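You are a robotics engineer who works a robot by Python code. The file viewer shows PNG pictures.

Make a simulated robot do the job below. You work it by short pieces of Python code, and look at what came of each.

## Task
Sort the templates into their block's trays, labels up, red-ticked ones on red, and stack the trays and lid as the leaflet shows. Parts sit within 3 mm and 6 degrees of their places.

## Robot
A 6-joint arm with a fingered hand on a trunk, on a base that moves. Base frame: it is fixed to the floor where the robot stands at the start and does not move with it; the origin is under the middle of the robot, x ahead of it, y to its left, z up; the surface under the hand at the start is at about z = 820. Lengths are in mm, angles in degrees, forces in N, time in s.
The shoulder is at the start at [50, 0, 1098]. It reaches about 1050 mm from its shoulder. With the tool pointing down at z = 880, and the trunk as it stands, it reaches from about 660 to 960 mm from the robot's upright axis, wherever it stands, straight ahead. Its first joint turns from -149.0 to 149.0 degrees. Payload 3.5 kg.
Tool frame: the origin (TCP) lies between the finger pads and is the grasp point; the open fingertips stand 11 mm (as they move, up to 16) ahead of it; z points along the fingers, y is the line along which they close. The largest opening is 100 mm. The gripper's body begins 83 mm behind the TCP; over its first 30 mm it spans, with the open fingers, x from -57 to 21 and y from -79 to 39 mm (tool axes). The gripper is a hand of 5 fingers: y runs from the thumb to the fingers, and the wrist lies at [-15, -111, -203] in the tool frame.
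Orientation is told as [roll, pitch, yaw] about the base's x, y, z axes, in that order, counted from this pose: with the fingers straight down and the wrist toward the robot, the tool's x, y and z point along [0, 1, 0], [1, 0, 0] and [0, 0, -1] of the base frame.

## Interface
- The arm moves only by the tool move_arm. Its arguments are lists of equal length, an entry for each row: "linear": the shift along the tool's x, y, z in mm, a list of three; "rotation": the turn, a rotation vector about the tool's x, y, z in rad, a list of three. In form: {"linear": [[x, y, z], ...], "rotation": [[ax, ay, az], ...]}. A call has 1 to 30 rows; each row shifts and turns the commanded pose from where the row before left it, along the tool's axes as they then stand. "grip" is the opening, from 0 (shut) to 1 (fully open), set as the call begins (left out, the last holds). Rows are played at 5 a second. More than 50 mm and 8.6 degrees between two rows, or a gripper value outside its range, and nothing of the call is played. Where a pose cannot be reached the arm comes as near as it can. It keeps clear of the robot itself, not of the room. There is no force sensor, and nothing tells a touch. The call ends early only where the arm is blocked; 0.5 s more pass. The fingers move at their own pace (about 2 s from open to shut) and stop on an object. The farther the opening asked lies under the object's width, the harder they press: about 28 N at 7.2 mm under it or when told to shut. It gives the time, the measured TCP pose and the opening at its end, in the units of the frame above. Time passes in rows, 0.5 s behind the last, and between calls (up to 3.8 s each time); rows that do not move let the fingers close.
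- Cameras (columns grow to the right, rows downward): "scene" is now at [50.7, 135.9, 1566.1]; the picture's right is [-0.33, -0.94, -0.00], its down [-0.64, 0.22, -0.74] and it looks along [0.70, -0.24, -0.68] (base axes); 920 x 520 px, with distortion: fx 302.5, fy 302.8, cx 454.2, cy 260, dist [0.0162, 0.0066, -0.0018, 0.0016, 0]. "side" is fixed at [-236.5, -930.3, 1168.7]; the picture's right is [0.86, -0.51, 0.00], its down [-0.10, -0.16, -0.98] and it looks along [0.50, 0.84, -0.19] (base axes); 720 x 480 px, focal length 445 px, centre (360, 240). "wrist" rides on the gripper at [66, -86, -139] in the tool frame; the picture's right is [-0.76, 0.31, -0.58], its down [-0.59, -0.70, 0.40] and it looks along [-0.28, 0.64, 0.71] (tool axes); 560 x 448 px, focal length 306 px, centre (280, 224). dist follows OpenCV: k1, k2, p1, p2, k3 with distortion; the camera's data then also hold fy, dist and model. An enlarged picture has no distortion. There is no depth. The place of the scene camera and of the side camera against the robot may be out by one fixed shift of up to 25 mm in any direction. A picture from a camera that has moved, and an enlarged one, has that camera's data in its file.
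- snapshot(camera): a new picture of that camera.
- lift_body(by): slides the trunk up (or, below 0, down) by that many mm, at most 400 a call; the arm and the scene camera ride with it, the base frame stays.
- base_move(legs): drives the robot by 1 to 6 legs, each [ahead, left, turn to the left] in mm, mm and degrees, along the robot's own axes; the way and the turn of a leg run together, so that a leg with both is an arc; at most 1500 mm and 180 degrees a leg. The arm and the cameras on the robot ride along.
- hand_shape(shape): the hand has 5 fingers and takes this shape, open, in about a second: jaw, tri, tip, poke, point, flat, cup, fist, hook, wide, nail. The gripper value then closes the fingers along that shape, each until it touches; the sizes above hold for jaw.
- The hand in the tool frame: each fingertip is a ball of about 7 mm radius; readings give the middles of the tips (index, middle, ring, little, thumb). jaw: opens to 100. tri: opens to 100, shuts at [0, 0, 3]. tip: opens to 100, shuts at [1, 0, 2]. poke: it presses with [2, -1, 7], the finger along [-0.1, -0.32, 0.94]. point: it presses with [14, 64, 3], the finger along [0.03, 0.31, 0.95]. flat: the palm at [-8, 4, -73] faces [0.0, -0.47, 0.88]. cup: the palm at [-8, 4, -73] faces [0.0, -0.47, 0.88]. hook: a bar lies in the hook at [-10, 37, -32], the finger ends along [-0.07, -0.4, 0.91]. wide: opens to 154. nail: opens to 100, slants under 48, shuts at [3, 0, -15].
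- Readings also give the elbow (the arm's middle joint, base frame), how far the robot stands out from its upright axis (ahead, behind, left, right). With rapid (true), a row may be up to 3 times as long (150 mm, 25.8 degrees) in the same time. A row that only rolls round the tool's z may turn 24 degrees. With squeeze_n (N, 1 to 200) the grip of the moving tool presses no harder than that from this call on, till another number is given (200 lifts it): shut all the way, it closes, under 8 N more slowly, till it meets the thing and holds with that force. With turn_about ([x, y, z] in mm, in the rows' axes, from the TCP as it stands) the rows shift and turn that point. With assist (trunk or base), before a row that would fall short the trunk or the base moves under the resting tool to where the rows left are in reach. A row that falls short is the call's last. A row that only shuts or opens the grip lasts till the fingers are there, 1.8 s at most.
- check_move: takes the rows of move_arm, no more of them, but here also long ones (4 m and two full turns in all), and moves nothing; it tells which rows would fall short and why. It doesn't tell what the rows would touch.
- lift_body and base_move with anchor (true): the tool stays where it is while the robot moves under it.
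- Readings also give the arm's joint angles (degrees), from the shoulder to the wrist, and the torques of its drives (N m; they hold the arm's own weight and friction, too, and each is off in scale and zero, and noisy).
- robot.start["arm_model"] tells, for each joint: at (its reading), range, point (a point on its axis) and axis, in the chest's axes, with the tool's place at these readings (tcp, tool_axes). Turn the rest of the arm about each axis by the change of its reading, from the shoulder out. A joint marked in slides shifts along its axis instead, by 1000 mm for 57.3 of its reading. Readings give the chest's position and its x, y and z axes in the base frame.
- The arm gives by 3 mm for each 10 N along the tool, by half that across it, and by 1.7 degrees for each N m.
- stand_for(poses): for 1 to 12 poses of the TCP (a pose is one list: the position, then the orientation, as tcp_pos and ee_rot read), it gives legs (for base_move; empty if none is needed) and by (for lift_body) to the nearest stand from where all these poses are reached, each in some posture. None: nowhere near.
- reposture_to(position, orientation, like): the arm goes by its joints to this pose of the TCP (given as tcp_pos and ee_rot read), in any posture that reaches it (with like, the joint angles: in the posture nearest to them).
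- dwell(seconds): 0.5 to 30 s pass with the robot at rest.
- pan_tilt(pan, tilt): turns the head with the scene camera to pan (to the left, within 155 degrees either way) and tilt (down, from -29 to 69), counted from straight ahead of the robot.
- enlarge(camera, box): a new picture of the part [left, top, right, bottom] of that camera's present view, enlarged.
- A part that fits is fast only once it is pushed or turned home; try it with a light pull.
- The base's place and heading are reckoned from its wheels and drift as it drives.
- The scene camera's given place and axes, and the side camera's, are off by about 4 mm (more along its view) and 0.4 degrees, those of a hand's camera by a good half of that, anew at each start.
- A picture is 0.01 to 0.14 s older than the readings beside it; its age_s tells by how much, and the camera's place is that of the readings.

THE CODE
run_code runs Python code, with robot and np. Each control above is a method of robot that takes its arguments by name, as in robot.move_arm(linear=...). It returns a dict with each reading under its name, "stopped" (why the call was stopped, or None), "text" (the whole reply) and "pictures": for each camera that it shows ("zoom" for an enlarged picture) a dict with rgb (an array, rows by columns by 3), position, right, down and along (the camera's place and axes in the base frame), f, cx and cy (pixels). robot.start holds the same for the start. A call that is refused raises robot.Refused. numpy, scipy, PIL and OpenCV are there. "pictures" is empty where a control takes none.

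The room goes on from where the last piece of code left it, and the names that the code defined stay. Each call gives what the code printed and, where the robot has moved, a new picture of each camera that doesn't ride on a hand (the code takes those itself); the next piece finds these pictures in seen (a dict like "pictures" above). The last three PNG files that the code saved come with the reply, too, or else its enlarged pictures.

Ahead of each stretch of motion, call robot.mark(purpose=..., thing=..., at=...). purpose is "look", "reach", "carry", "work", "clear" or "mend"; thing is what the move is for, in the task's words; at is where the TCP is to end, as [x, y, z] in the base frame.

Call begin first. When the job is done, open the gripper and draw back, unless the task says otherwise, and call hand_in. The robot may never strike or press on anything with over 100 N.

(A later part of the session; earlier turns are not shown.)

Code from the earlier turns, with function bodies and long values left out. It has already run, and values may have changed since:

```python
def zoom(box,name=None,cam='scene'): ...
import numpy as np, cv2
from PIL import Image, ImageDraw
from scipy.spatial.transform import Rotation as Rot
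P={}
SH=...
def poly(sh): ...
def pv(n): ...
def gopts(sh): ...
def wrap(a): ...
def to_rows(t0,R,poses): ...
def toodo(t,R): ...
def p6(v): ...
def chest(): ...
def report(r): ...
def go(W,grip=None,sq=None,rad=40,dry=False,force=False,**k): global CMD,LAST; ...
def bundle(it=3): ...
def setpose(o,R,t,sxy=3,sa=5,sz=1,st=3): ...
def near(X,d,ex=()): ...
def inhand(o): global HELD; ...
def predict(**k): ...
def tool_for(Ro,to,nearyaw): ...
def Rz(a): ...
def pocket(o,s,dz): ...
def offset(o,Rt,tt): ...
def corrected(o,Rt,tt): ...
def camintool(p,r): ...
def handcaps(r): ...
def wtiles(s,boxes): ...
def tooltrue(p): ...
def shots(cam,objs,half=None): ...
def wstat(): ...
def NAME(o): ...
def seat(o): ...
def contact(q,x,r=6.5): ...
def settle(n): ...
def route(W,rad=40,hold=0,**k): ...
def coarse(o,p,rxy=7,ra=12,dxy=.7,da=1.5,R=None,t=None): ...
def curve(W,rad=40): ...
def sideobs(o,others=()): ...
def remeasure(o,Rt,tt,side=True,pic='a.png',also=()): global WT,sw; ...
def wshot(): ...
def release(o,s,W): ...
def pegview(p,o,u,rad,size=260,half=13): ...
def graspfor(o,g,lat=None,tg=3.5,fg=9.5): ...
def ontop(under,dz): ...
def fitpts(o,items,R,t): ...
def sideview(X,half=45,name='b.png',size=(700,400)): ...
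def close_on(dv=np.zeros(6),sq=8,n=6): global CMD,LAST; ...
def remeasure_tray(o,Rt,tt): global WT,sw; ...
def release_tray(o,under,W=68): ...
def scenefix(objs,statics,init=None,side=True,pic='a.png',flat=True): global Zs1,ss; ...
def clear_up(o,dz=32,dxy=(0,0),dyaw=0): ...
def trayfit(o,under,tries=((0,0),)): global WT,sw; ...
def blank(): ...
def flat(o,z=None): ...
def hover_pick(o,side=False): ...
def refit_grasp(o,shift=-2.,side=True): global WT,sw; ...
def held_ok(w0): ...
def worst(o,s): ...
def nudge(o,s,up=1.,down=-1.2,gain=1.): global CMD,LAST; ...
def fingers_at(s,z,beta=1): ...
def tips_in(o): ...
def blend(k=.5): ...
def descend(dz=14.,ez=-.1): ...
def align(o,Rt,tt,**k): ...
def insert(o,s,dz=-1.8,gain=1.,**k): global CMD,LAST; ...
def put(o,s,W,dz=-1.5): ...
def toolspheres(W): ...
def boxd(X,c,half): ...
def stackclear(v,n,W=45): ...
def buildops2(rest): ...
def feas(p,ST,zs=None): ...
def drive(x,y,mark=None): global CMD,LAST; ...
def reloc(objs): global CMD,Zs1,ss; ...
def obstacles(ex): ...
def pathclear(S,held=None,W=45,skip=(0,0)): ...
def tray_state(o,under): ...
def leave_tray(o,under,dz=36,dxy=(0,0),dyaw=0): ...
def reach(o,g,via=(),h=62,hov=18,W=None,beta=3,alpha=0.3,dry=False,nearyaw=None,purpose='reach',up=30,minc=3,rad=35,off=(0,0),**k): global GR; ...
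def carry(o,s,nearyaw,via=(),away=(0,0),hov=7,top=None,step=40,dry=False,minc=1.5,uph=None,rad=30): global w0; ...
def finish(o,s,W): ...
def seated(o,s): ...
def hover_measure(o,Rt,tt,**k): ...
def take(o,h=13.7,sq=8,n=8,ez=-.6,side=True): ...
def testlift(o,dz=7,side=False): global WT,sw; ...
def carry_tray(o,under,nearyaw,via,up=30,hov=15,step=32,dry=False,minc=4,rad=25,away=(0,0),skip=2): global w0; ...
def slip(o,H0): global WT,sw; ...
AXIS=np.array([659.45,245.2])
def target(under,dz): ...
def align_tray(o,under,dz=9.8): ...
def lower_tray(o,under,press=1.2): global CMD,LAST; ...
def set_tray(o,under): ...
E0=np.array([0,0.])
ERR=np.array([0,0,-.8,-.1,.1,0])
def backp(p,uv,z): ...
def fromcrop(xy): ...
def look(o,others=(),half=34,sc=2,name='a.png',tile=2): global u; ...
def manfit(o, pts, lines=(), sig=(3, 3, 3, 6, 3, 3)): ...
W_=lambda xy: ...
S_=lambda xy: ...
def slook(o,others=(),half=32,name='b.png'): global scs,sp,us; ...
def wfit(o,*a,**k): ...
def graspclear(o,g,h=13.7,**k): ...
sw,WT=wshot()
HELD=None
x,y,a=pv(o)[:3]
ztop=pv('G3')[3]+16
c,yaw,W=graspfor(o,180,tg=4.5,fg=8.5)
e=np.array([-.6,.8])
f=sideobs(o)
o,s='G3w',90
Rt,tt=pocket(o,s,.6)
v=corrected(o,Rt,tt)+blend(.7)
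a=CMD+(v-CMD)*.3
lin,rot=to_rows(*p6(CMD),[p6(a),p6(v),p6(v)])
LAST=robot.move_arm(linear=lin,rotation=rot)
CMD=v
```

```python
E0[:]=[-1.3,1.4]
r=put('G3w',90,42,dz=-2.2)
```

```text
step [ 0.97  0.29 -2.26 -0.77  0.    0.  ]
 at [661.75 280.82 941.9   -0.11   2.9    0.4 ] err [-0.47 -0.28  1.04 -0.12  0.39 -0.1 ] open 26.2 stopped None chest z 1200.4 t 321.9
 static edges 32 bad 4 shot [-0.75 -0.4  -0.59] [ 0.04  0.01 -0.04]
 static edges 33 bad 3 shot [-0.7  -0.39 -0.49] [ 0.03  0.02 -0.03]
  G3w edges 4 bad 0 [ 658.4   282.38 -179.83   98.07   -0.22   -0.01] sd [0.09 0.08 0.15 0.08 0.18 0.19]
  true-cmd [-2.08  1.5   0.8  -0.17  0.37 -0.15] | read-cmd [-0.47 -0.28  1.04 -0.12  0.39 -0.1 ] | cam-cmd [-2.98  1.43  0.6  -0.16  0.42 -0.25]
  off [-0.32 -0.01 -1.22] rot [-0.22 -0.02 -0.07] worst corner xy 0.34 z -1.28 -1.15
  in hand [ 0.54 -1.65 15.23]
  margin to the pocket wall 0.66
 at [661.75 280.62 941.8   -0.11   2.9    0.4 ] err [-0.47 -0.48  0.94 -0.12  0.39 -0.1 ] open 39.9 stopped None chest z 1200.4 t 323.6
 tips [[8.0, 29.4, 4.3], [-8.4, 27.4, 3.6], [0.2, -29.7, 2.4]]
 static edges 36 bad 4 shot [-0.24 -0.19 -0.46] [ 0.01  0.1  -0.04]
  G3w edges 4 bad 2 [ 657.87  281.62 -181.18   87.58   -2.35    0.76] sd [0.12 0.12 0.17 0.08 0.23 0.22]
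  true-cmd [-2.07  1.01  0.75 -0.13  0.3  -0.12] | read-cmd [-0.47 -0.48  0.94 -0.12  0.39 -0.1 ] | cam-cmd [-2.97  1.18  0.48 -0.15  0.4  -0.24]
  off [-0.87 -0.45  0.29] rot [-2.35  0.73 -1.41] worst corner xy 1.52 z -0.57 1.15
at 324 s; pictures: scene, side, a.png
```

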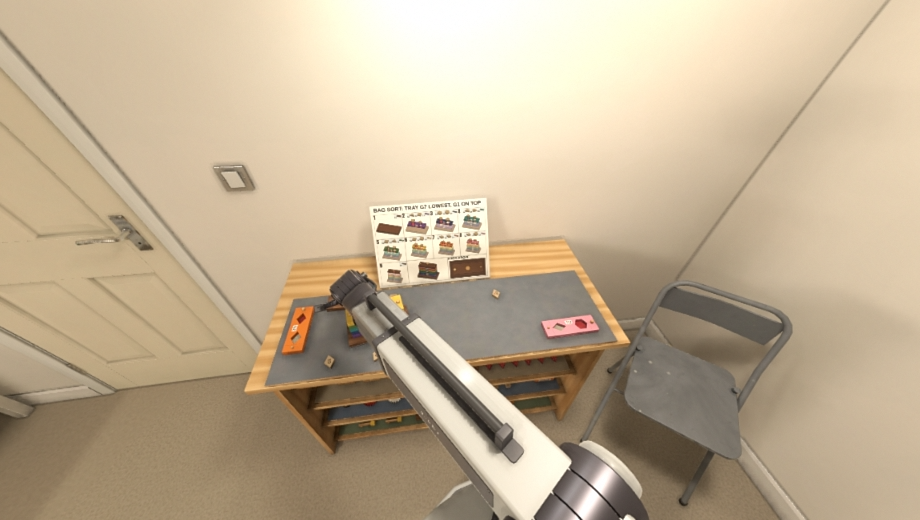

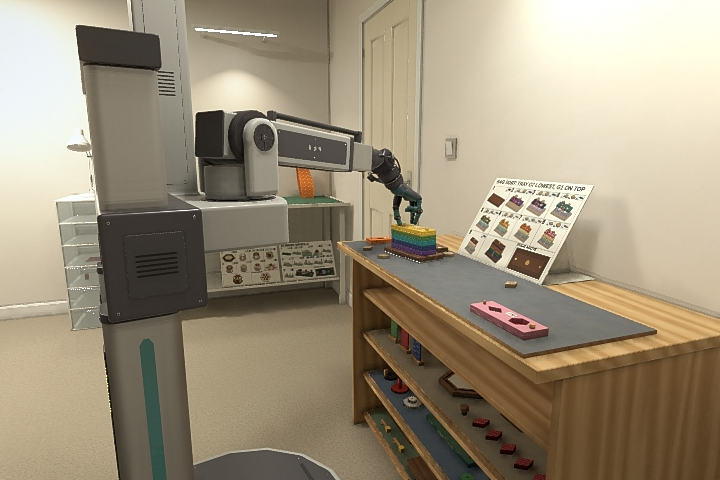

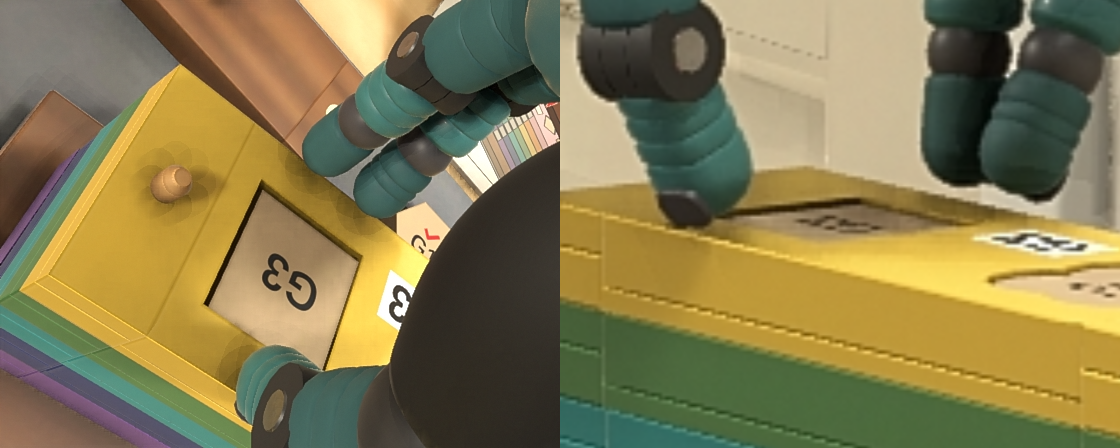

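```python
seat('G3w'); flat('G3',83.0)
graspclear('G2',270,tg=5,fg=7)
ERR[:3]=[-1.3,1.5,0]; E0[:]=[-1.3,1.5]
via=[np.array([700,400,P['z0']+13+124,45,3,.3])]
S=reach('G2',270,up=25,tg=5,fg=7,hov=22,beta=3,via=via,dry=True); print(np.round(S,0)[:,:4].tolist())
```

```text
G2 270 yaw 79 W 70.5 [(61.1, 'lid', 43), (72.7, 'G3', 55), (78.4, 'G3peg', 56)] leaflet 222
grasp [732.08 495.06] 78.5613609025421 opening 70.5
13 rows r 567..771 j6 -60..-50 j7 -66..27 leaflet 193
  least clearance 12.4 to G2 at row 12 [27, 25, 21, 22, 31, 41, 51, 61, 66, 48, 24, 12]
[[663.0, 283.0, 959.0, 1.0], [669.0, 301.0, 965.0, 8.0], [675.0, 321.0, 966.0, 15.0], [681.0, 341.0, 966.0, 23.0], [688.0, 361.0, 966.0, 30.0], [694.0, 381.0, 965.0, 38.0], [701.0, 402.0, 960.0, 45.0], [708.0, 422.0, 950.0, 53.0], [715.0, 443.0, 937.0, 61.0], [723.0, 464.0, 923.0, 68.0], [730.0, 485.0, 905.0, 76.0], [733.0, 494.0, 878.0, 79.0], [733.0, 494.0, 862.0, 79.0]]
at 324 s; pictures: none, as the robot has not moved
```

```python
r=reach('G2',270,up=25,tg=5,fg=7,hov=22,beta=3,via=via); ob=hover_pick('G2',side=False)
z=zoom([335,285,425,345],'b.png')
```

```text
grasp [732.08 495.06] 78.5613609025421 opening 70.5
13 rows r 567..771 j6 -60..-50 j7 -66..27 leaflet 193
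  least clearance 12.4 to G2 at row 12 [27, 25, 21, 22, 31, 41, 51, 61, 66, 48, 24, 12]
13 rows r 567..771 j6 -60..-50 j7 -66..27 leaflet 193
 at [730.01 494.33 860.8   78.79   3.1    0.7 ] err [-3.37  0.78 -1.56  0.13  0.2   0.4 ] open 70.2 stopped None chest z 1203.0 t 326.7
 static edges 0 bad 0 shot [-0.9   0.27  0.96] [ 0.02 -0.06  0.06]
  G2 edges 14 bad 0 [731.99 493.19 168.72   0.     0.     0.  ] sd [0.64 0.65 0.13 0.   0.   0.  ]
  true-cmd [-3.11  1.46 -2.61  0.12  0.31  0.39] | read-cmd [-3.37  0.78 -1.56  0.13  0.2   0.4 ] | cam-cmd [-2.94  1.84 -1.28  0.09  0.25  0.4 ]
at 327 s; pictures: scene, side, a.png, b.png
```

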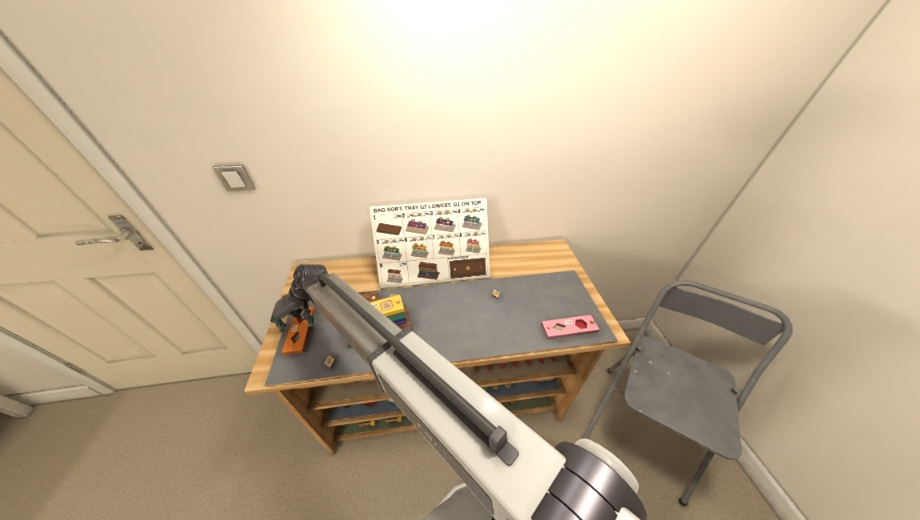

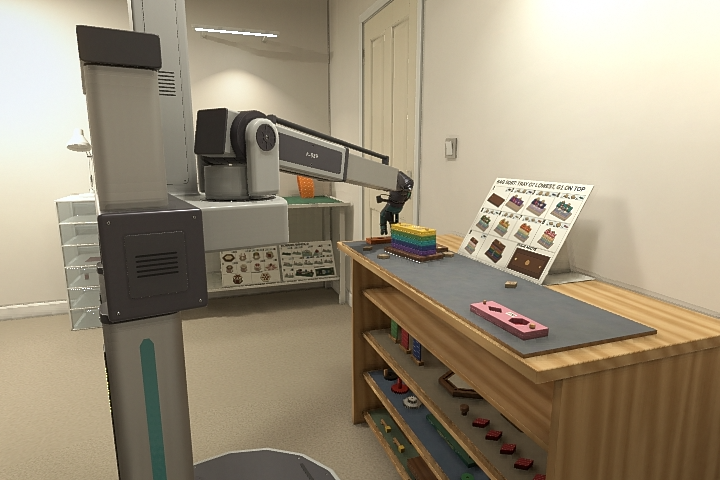

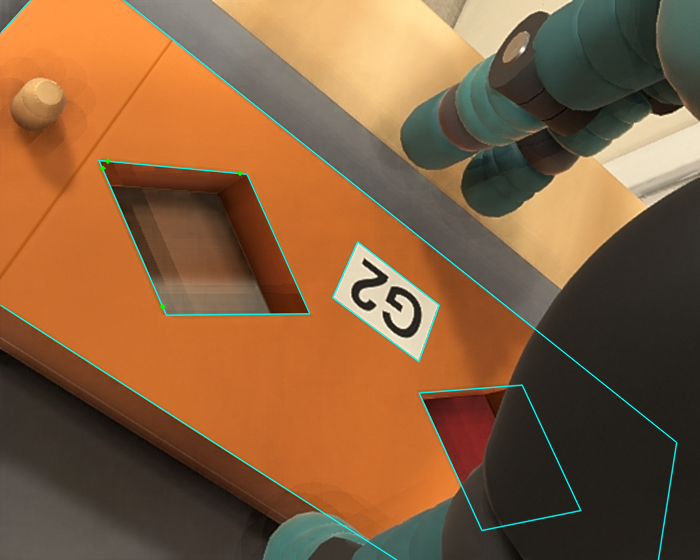

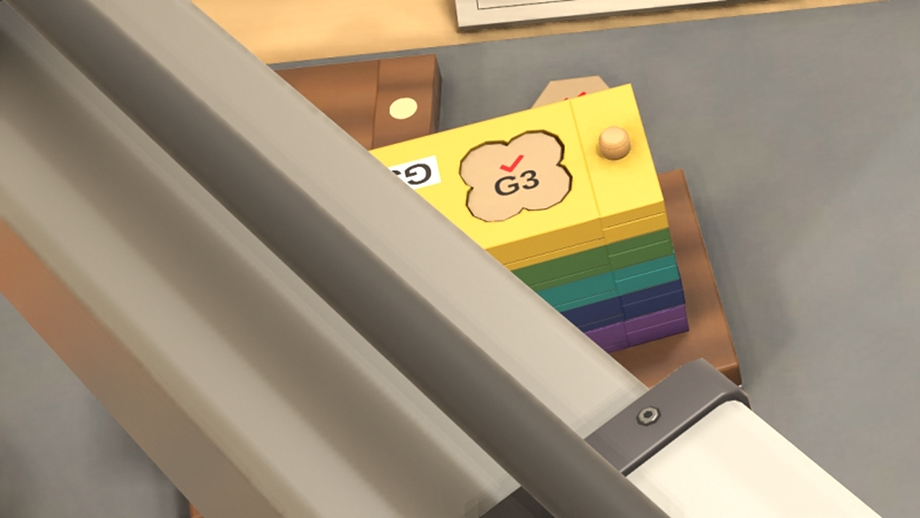

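```python
a=sideview(pocket('G3w',90,0)[1],36,None,(700,300)); b=sideview(pocket('G3r',270,0)[1],36,None,(700,300)); Image.fromarray(np.vstack([a,b])).save('a.png')
```

```text
at 327 s; pictures: a.png
```

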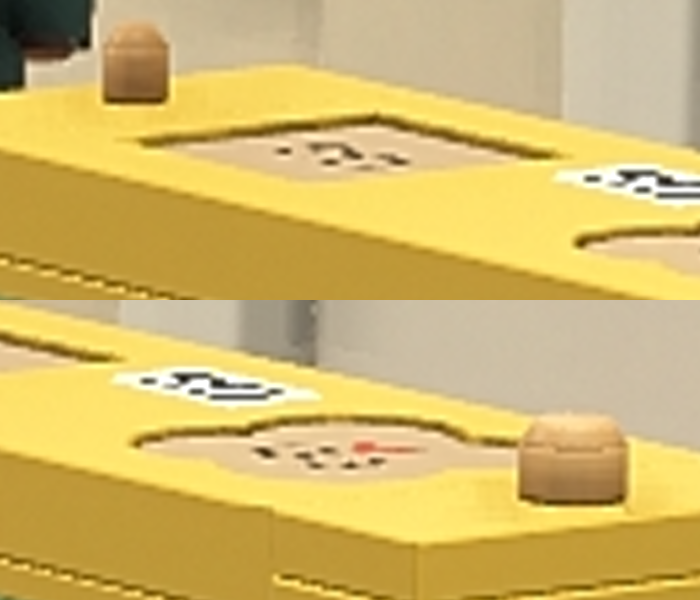

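```python
E0[:]=[-2.0,1.5]
ob,oo=take('G2',13.6,200,10,ez=-1.5,side=False)
```

```text
step [  1.27  -0.24 -18.9   -0.06  -0.21  -0.39]
3 rows r 772..776 j6 -58..-57 j7 -68..-67 leaflet 211
 at [733.91 493.94 841.1   78.69   3.2    0.3 ] err [-0.74  0.62 -2.36  0.09  0.51  0.39] open 70.2 stopped None chest z 1203.0 t 327.8
 static edges 15 bad 0 shot [-0.14  0.03 -0.23] [-0.02 -0.07  0.07]
  true-cmd [-0.93  0.66 -2.46  0.12  0.65  0.33] | read-cmd [-0.74  0.62 -2.36  0.09  0.51  0.39] | cam-cmd [-1.08  0.88 -3.02  0.09  0.61  0.35]
  to grasp [ 1.41 -0.82] height 12.64
 at [733.41 494.04 843.1   78.79   3.2    0.4 ] err [-1.24  0.72 -1.6   0.19  0.51  0.49] open 47.2 stopped None chest z 1203.0 t 330.3
 tips [[7.7, 32.0, 4.7], [-8.8, 31.5, 3.0], [0.3, -34.8, 4.1]]
  (no static edges)
 static edges 0 bad 0 shot [-0.41  0.38  0.41] [ 0.02  0.03 -0.  ]
  G2 edges 15 bad 0 [731.08 493.3  168.53   0.1    0.1    0.24] sd [0.83 0.84 0.14 0.28 0.17 0.16]
  true-cmd [-1.45  0.58 -1.9   0.16  0.48  0.48] | read-cmd [-1.24  0.72 -1.6   0.19  0.51  0.49] | cam-cmd [-1.66  0.89 -0.71  0.14  0.47  0.4 ]
  in hand [ 2.75 -0.91 14.23]
  tips in part [[5.6, -33.0, 9.0], [-10.7, -32.5, 11.6], [-2.0, 33.8, 10.5]]
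at 330 s; pictures: scene, side, a.png
```

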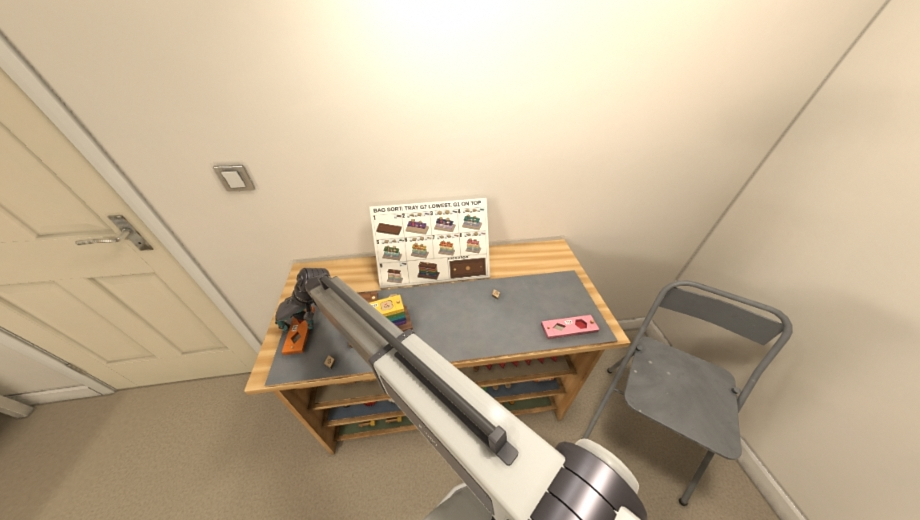

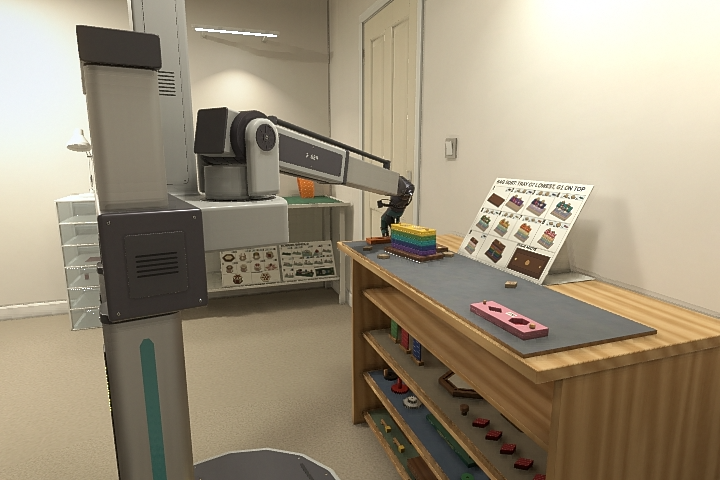

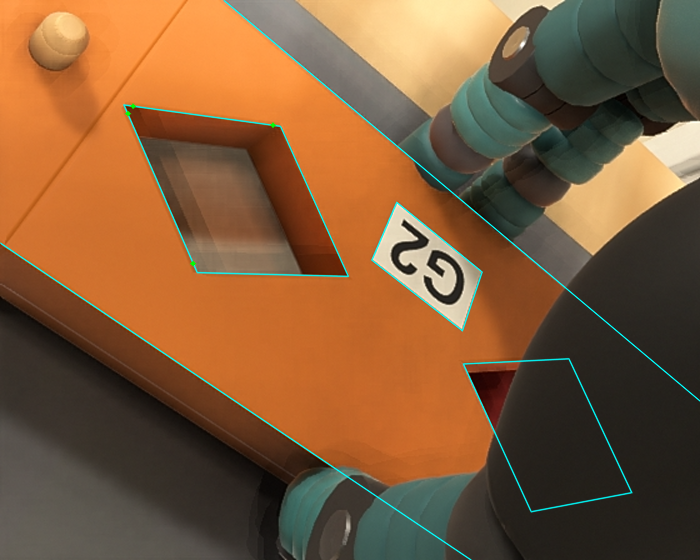

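```python
def slip2(o,H0,side=True):
    global sw,WT
    predict(); sw,WT=wshot(); wfit(None,statics=near(CMD,260,[o]),tiles=WT,pic=None,rngs=(3,1.5))
    t,R=tooltrue(WT[0]); R,t=coarse(o,WT[2],4,3,.7,1,R@HELD[1],t+R@HELD[2]); setpose(o,R,t,2,3,2,3); f=sideobs(o) if side else None
    ob,oo=wfit(o,tiles=WT,rngs=(3,1.5,.8),extra_obs=f); inhand(o)
    print('  slip',HELD[2]-H0[2],np.degrees(Rot.from_matrix(HELD[1]@H0[1].T).as_rotvec()),'tips',tips_in(o).round(1).tolist(),LAST['opening'])
H0=HELD; robot.mark(purpose='carry',thing=NAME('G2'),at=toodo(np.r_[AXIS,P['z0']+113],np.eye(3))[0].round(1).tolist())
go([CMD+[0,-2,12,0,0,0]],hold=3,step=8); slip2('G2',H0,False); print(np.array(LAST['fingertips'])[[0,1,4]])
```

```text
3 rows r 772..775 j6 -58..-57 j7 -67..-67 leaflet 212
 at [733.81 491.74 855.8   78.89   3.1    0.3 ] err [-0.83  0.42 -0.9   0.29  0.41  0.39] open 46.4 stopped None chest z 1203.0 t 331.6
  (no static edges)
  coarse 3.21 1.0 [ 0.2 -0.5  0. ]
 static edges 0 bad 0 shot [-0.    0.03 -0.06] [ 0.  0. -0.]
  G2 edges 15 bad 0 [732.23 491.46 169.16  12.8    0.28  -0.49] sd [0.8  0.81 0.14 0.77 0.18 0.16]
  in hand [ 2.44 -0.96 14.45]
  slip [-0.31 -0.05  0.22] [-0.28 -0.67 -0.56] tips [[5.5, -33.1, 9.1], [-10.9, -32.5, 11.6], [-1.4, 33.7, 10.8]] 46.4
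[[  7.7  32.    4.7]
 [ -8.8  31.5   3. ]
 [  0.3 -34.8   4.1]]
at 332 s; pictures: scene, side, a.png
```

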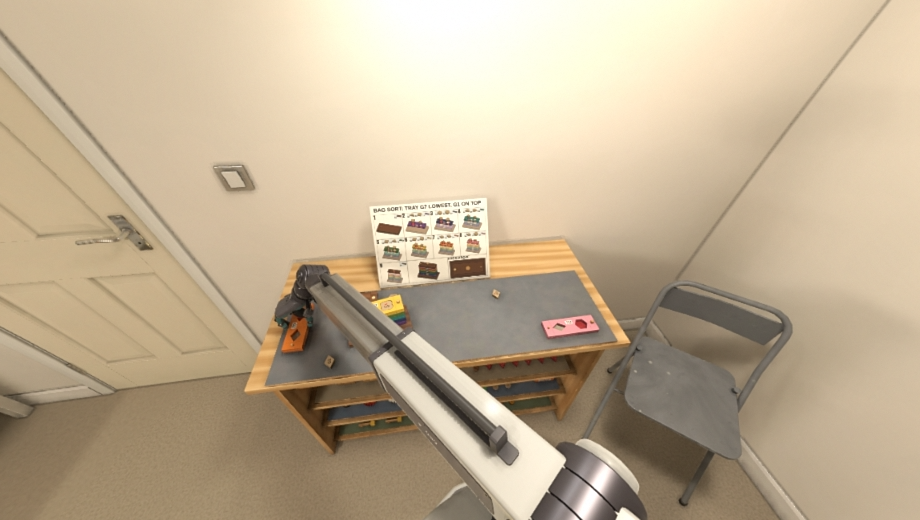

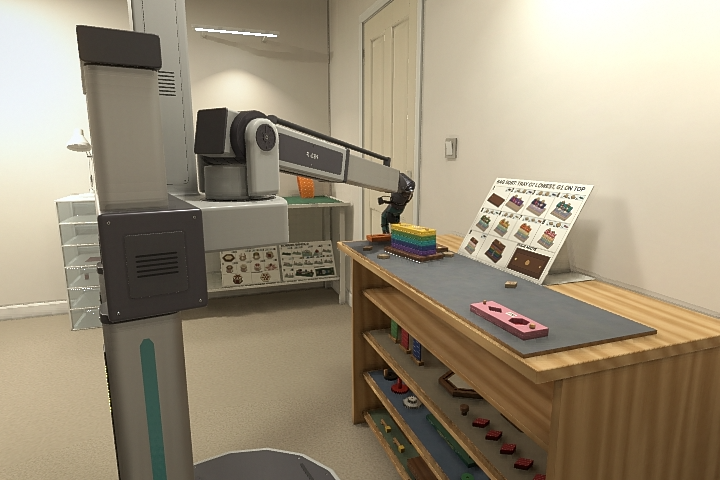

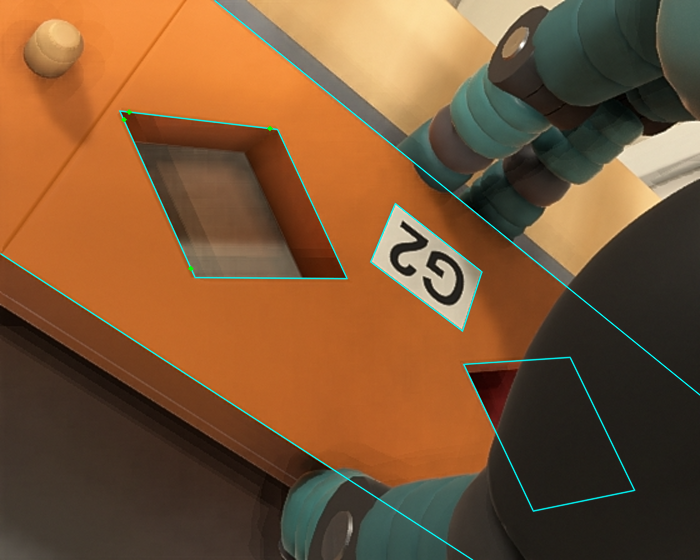

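```python
ERR[:3]=[-1.6,1.4,-.8]; E0[:]=[-1.7,1.5]; H0=HELD
via=[(715,445,128,62)]
S=carry_tray('G2','G3',0,via,up=14,step=24,dry=True,skip=1,away=(-2,-5)); print(np.round(S,0)[:,:4].tolist())
ob,oo=carry_tray('G2','G3',0,via,up=14,step=24,skip=1,away=(-2,-5)); print('slip',HELD[2]-H0[2]); d=tray_state('G2','G3')
```

```text
16 rows r 553..767 j6 -59..-51 j7 -67..24 leaflet 182
  least clearance 7.2 to G3peg at row 15 [37, 49, 69, 79, 75, 57, 37, 27, 18, 17, 20, 24, 16, 14, 7]
[[733.0, 488.0, 867.0, 78.0], [730.0, 480.0, 886.0, 76.0], [726.0, 471.0, 907.0, 73.0], [722.0, 462.0, 928.0, 69.0], [719.0, 453.0, 950.0, 65.0], [713.0, 438.0, 966.0, 60.0], [707.0, 416.0, 969.0, 53.0], [702.0, 394.0, 969.0, 46.0], [696.0, 371.0, 969.0, 40.0], [690.0, 349.0, 968.0, 33.0], [684.0, 327.0, 968.0, 26.0], [678.0, 304.0, 968.0, 19.0], [672.0, 282.0, 967.0, 12.0], [666.0, 260.0, 967.0, 5.0], [662.0, 244.0, 965.0, 1.0], [662.0, 242.0, 958.0, -0.0]]
16 rows r 553..767 j6 -59..-51 j7 -67..24 leaflet 182
  least clearance 7.2 to G3peg at row 15 [37, 49, 69, 79, 75, 57, 37, 27, 18, 17, 20, 24, 16, 14, 7]
16 rows r 553..767 j6 -59..-51 j7 -67..24 leaflet 182
 at [659.92 242.22 958.    -0.01   3.3    0.5 ] err [-1.64  0.39  0.24  0.01  0.65 -0.18] open 45.7 stopped None chest z 1203.0 t 335.3
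 static edges 14 bad 1 shot [-0.45 -0.01  0.34] [-0.04  0.02  0.  ]
 static edges 15 bad 1 shot [-0.63  0.29  0.48] [-0.12 -0.02  0.02]
  G2 edges 15 bad 0 [659.13 244.77  89.36 114.54  -0.63  -0.36] sd [0.06 0.08 0.06 0.04 0.04 0.09]
  true-cmd [-1.75  0.81 -0.05  0.1   0.57 -0.32] | read-cmd [-1.64  0.39  0.24  0.01  0.65 -0.18] | cam-cmd [-2.27  0.7   1.1   0.03  0.51 -0.29]
  off [ 0.3  -0.21  0.48] rot [-0.63 -0.36 -0.87] worst corner xy 1.72 z -0.63 1.59
  in hand [ 2.95 -0.58 14.67]
slip [0.51 0.38 0.22]
  at pegs [[-0.82, -0.2, 16.28], [1.42, -0.22, 14.68]]
at 335 s; pictures: scene, side, a.png, b.png
```

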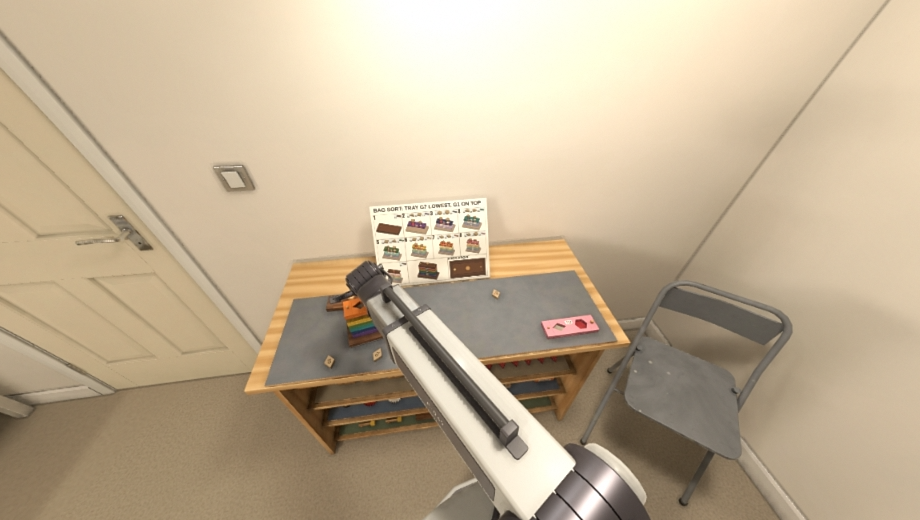

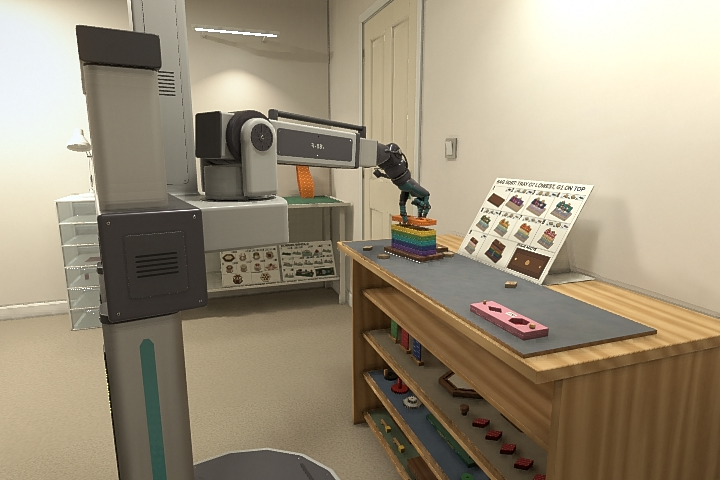

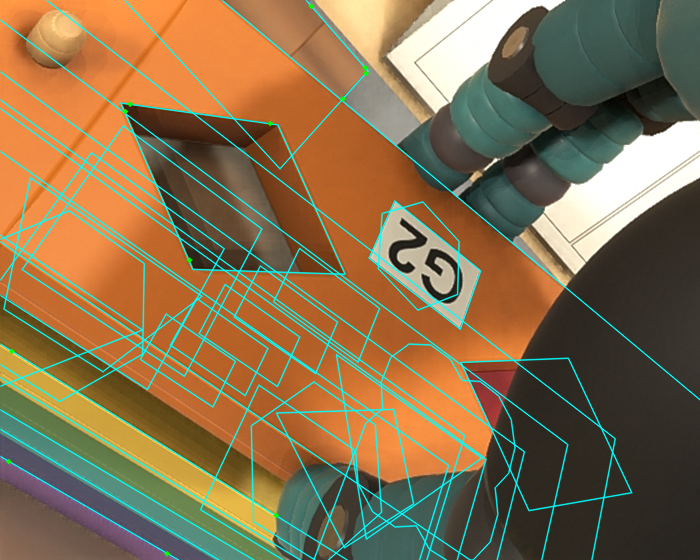

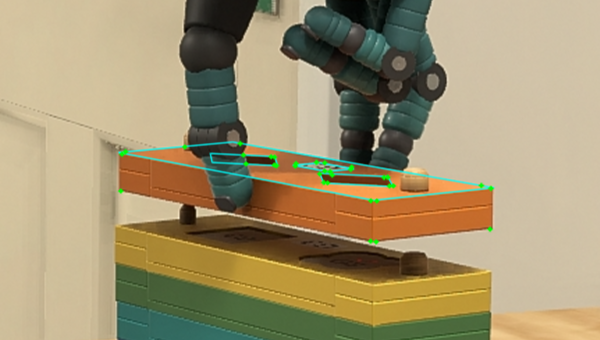

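```python
E0[:]=[-1.8,1.2]
align_tray('G2','G3'); d=tray_state('G2','G3'); assert np.abs(d[:,:2]).max()<2.2
ob,oo=lower_tray('G2','G3',press=1.8); d=tray_state('G2','G3')
```

```text
step [ 0.19  0.17 -5.71  0.73 -0.63  0.35]
1 rows r 554..554 j6 -52..-52 j7 23..23 leaflet 179
 at [660.01 243.72 953.9    0.59   2.6    0.8 ] err [-1.73  1.73  1.85 -0.12  0.58 -0.24] open 45.6 stopped None chest z 1203.0 t 336.2
 static edges 12 bad 1 shot [-0.51  0.3   0.79] [-0.01 -0.15  0.03]
 static edges 14 bad 1 shot [-0.47  0.69  0.99] [-0.09 -0.14  0.04]
  G2 edges 15 bad 0 [659.28 245.89  89.89 109.39  -0.12  -0.1 ] sd [0.06 0.08 0.06 0.04 0.04 0.09]
  true-cmd [-1.71  1.64  0.47 -0.1   0.71 -0.38] | read-cmd [-1.73  1.73  1.85 -0.12  0.58 -0.24] | cam-cmd [-2.41  2.68  0.92 -0.14  0.66 -0.25]
  off [0.1  0.69 0.53] rot [-0.12 -0.1  -0.19] worst corner xy 0.87 z 0.31 0.75
  in hand [ 2.96 -0.55 14.65]
  at pegs [[0.02, 0.91, 10.48], [0.89, 0.91, 10.18]]
step [ -0.05  -0.63 -10.33   0.19  -0.12   0.1 ]
 at [659.81 243.02 941.9    0.89   2.3    0.8 ] err [-1.88  1.65  1.98 -0.01  0.39 -0.34] open 45.5 stopped None chest z 1201.9 t 337.4
 static edges 14 bad 2 shot [-0.59  0.18 -0.42] [-0.05 -0.07  0.06]
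 static edges 13 bad 1 shot [-0.57  0.31 -0.35] [-0.08 -0.07  0.07]
  G2 edges 15 bad 0 [659.09 245.04  91.05  98.93   0.04   0.05] sd [0.07 0.08 0.06 0.05 0.04 0.09]
  true-cmd [-1.94  1.83  1.85 -0.02  0.46 -0.47] | read-cmd [-1.88  1.65  1.98 -0.01  0.39 -0.34] | cam-cmd [-1.33  1.44  1.73 -0.18  0.4  -0.45]
  off [-0.09 -0.16 -0.13] rot [0.04 0.05 0.97] worst corner xy 1.66 z -0.22 -0.05
  in hand [ 2.45 -0.46 14.4 ]
  at pegs [[1.31, 0.07, -0.19], [-0.79, 0.05, -0.08]]
at 337 s; pictures: scene, side, b.png
```

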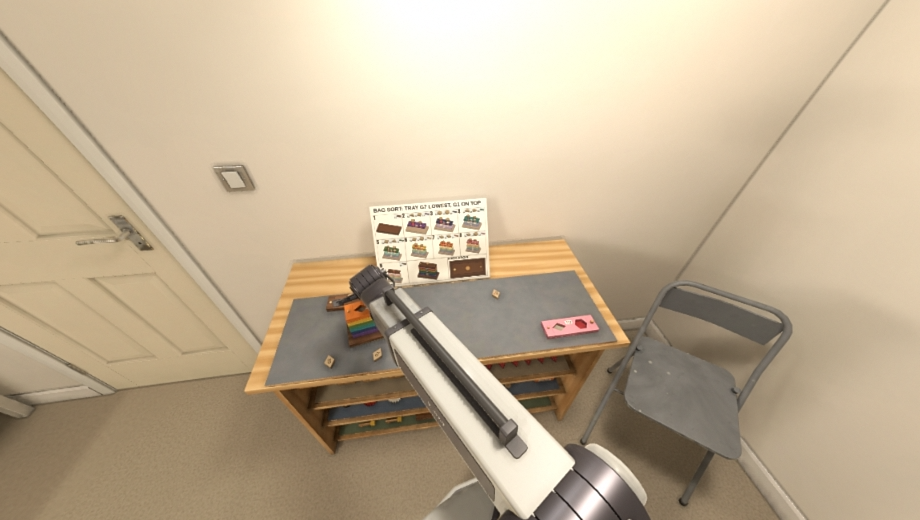

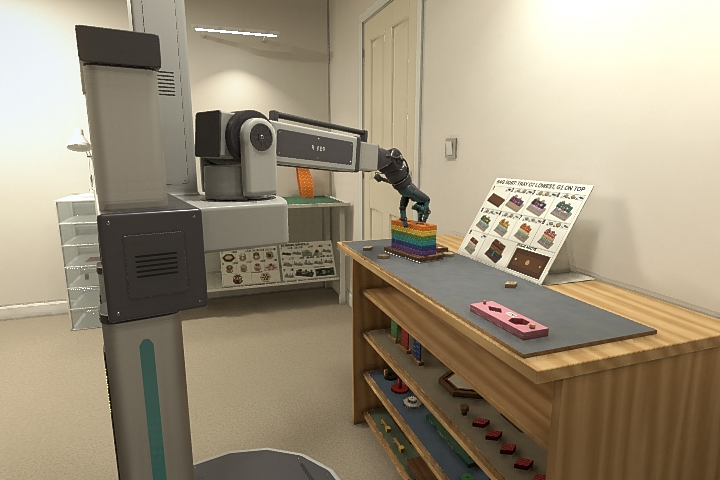

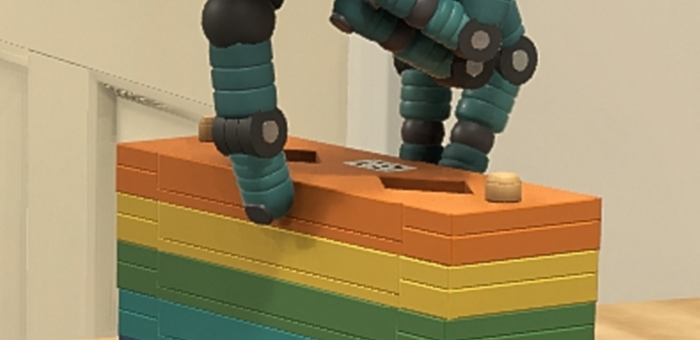

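```python
try: ob=leave_tray('G2','G3',dz=34,dxy=(-1,-6))
except AssertionError as e: print('ASSERT',e)
print(pv('G2'), poly(SH['G2r']))
for g in gopts(SH['G2r']): print(np.round(g[0],1),g[1].round(1),round(g[2],1),g[3],'pick yaw',wrap(pv('G2r')[2]+g[0]).round(0),wrap(pv('G2w')[2]+g[0]).round(0),wrap(pv('G1w')[2]+g[0]).round(0),'place yaw',wrap(90+g[0]).round(0))
graspclear('G2r',303)
```

```text
at [660.52 240.82 940.2    0.89   2.3    0.9 ] err [-1.17 -0.55  0.28 -0.01  0.39 -0.24] open 81.0 stopped None chest z 1201.8 t 339.0
 tips [[8.4, 48.5, 2.0], [-9.2, 48.9, 3.2], [0.3, -50.1, 2.9]]
2 rows r 549..553 j6 -54..-52 j7 21..22 leaflet 179
 at [658.53 236.62 974.8    0.79   2.3    0.9 ] err [-2.17  1.25  0.88 -0.11  0.39 -0.24] open 80.5 stopped None chest z 1201.8 t 339.9
 static edges 15 bad 2 shot [-0.31 -0.11  0.1 ] [-0.02 -0.09  0.04]
  G2 edges 15 bad 1 [659.25 245.02  90.96  98.89   0.05   0.04] sd [0.08 0.08 0.05 0.04 0.04 0.1 ]
  at pegs [[1.35, 0.06, -0.24], [-0.52, 0.04, -0.1]]
[659.25 245.02  90.96  99.06   0.     0.  ] [[ 21.58   0.  ]
 [  0.    14.54]
 [-21.58   0.  ]
 [  0.   -14.54]]
56.0 [ 3. -2.] 24.1 flat pick yaw 51.0 61.0 21.0 place yaw 146.0
124.0 [-3. -2.] 24.1 flat pick yaw 119.0 128.0 89.0 place yaw -146.0
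236.0 [-3.  2.] 24.1 flat pick yaw -129.0 -119.0 -159.0 place yaw -34.0
304.0 [3. 2.] 24.1 flat pick yaw -61.0 -52.0 -91.0 place yaw 34.0
G2r 303 yaw -61 W 37.6 [(153.4, 'G1', 34), (173.9, 'G1peg', 34), (193.5, 'G2', 57)] leaflet 62
at 340 s; pictures: scene, side, b.png
```

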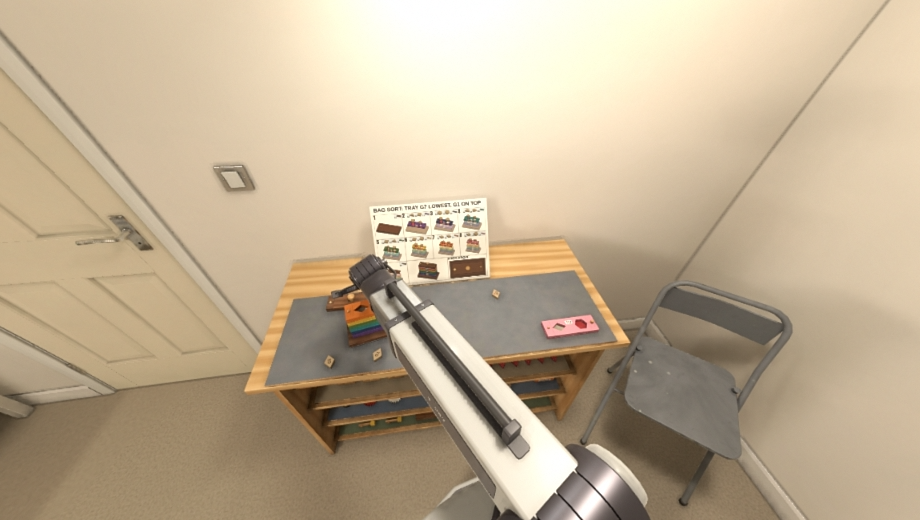

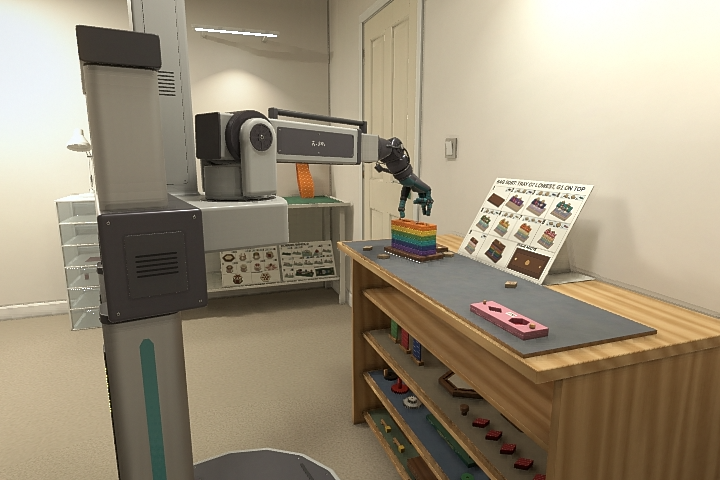

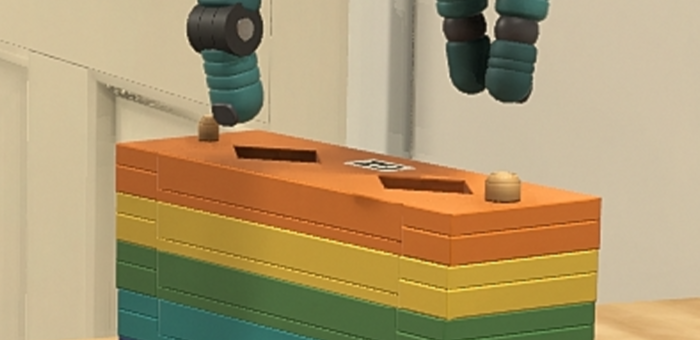

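```python
ERR[:3]=[-2.4,1.2,1.0]; E0[:]=[-2.2,1.2]
via=[np.array([655,110,P['z0']+13+136,-18,3,.3])]
S=reach('G2r',304,up=0,via=via,dry=True,fg=8.5,tg=4); print(np.round(S,0)[:,:4].tolist())
r=reach('G2r',304,up=0,via=via,fg=8.5,tg=4); ob=hover_pick('G2r',side=True)
```

```text
grasp [ 663.34 -174.11] -60.59500216955013 opening 37.1
12 rows r 526..611 j6 -59..-54 j7 23..60 leaflet 74
  least clearance 8.5 to G2r at row 11 [19, 18, 28, 58, 91, 122, 128, 92, 66, 50, 23, 8]
[[660.0, 216.0, 974.0, -2.0], [658.0, 176.0, 976.0, -8.0], [656.0, 132.0, 976.0, -15.0], [656.0, 88.0, 971.0, -21.0], [657.0, 46.0, 961.0, -28.0], [659.0, 3.0, 950.0, -34.0], [661.0, -40.0, 939.0, -40.0], [662.0, -82.0, 927.0, -47.0], [664.0, -125.0, 916.0, -53.0], [665.0, -166.0, 901.0, -59.0], [666.0, -175.0, 873.0, -60.0], [666.0, -175.0, 857.0, -60.0]]
grasp [ 663.34 -174.11] -60.59500216955013 opening 37.1
12 rows r 526..611 j6 -59..-54 j7 23..60 leaflet 74
  least clearance 8.5 to G2r at row 11 [19, 18, 28, 58, 91, 122, 128, 92, 66, 50, 23, 8]
12 rows r 526..611 j6 -59..-54 j7 23..60 leaflet 74
 at [ 664.89 -174.47  860.2   -60.41    3.     -0.3 ] err [-0.85  0.83  2.84  0.09  0.1  -0.6 ] open 36.2 stopped None chest z 1201.2 t 343.3
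 static edges 0 bad 0 shot [1.07 0.06 0.1 ] [-0.02 -0.02 -0.01]
  G2r edges 6 bad 0 [ 658.96 -173.19   -4.55    0.      0.      0.  ] sd [0.25 0.15 0.2  0.   0.   0.  ]
  true-cmd [-1.46  0.35  3.06  0.08  0.19 -0.59] | read-cmd [-0.85  0.83  2.84  0.09  0.1  -0.6 ] | cam-cmd [-0.99  1.46  2.02  0.07  0.27 -0.52]
at 343 s; pictures: scene, side, a.png
```

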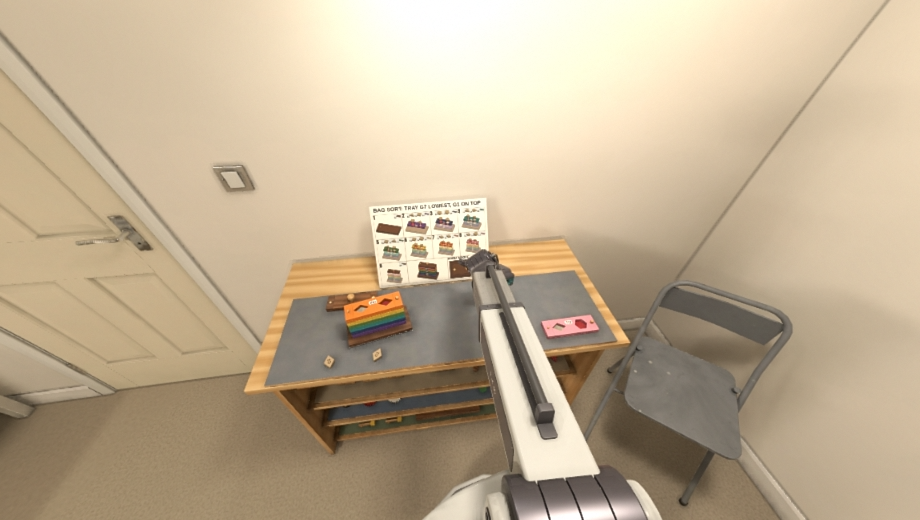

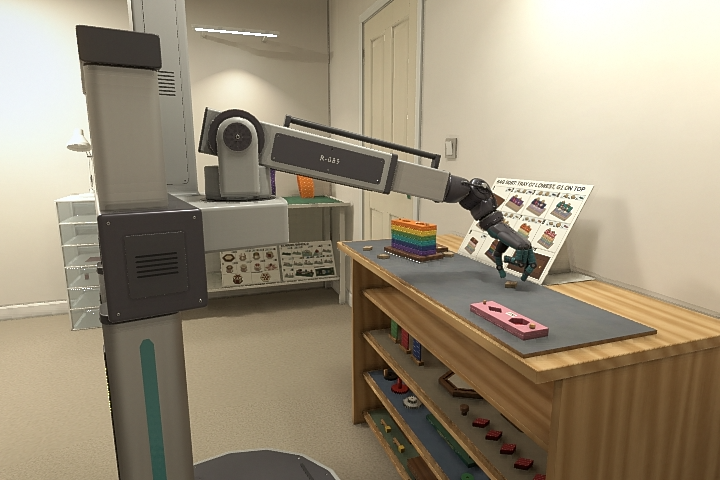

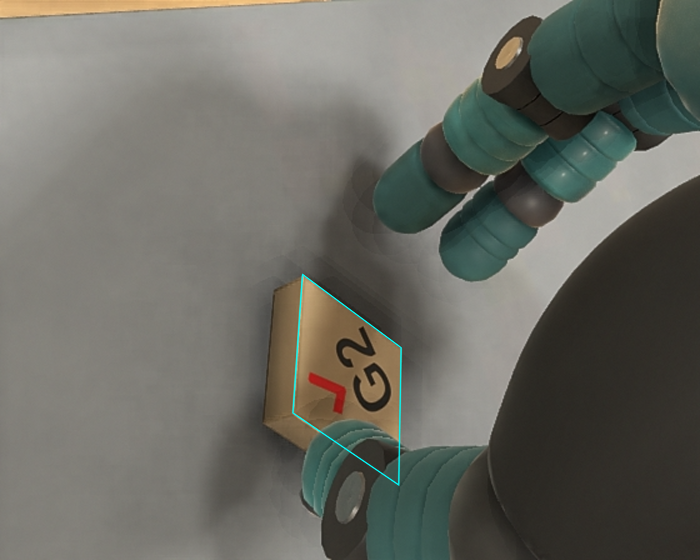

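```python
E0[:]=[-1.8,.7]
ob,oo=take('G2r',13.6,8,10,ez=2.3,side=True); slook('G2r')
```

```text
step [ -0.46   0.79 -17.7   -0.17  -0.09   0.59]
3 rows r 613..617 j6 -56..-55 j7 60..61 leaflet 66
 at [ 664.59 -174.87  843.4   -60.91    3.2     0.3 ] err [-0.68 -0.36  3.74 -0.25  0.39 -0.59] open 36.2 stopped None chest z 1201.2 t 344.4
 static edges 6 bad 2 shot [-0.38  0.13 -0.12] [ 0.02 -0.01 -0.05]
  true-cmd [-0.78  0.4   3.88 -0.28  0.34 -0.54] | read-cmd [-0.68 -0.36  3.74 -0.25  0.39 -0.59] | cam-cmd [-0.9   0.38  4.44 -0.22  0.33 -0.48]
  to grasp [ 0.91 -0.19] height 15.18
 at [ 661.99 -173.78  841.    -60.91    3.2     0.3 ] err [-3.28  0.74  3.4  -0.25  0.39 -0.59] open 20.3 stopped None chest z 1201.2 t 346.8
 tips [[8.2, 17.7, 4.0], [-8.3, 17.6, 4.8], [0.0, -16.5, 2.8]]
  (no static edges)
  coarse 2.88 -3.0 [ 0.  -3.5  0. ]
 static edges 0 bad 0 shot [-0.65  0.9  -0.18] [ 0.06  0.05 -0.01]
  G2r edges 3 bad 0 [ 657.26 -173.6    -7.74    0.17   -0.01    1.71] sd [0.54 0.44 0.3  0.19 0.35 0.25]
  true-cmd [-3.33  1.79  3.45 -0.3   0.36 -0.47] | read-cmd [-3.28  0.74  3.4  -0.25  0.39 -0.59] | cam-cmd [-2.23  0.85  4.96 -0.3   0.37 -0.48]
  in hand [-3.82 -1.41 12.77]
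  tips in part [[21.2, -7.9, 8.6], [7.9, -17.7, 8.2], [-5.8, 14.6, 9.8]]
at 347 s; pictures: scene, side, a.png, b.png
```

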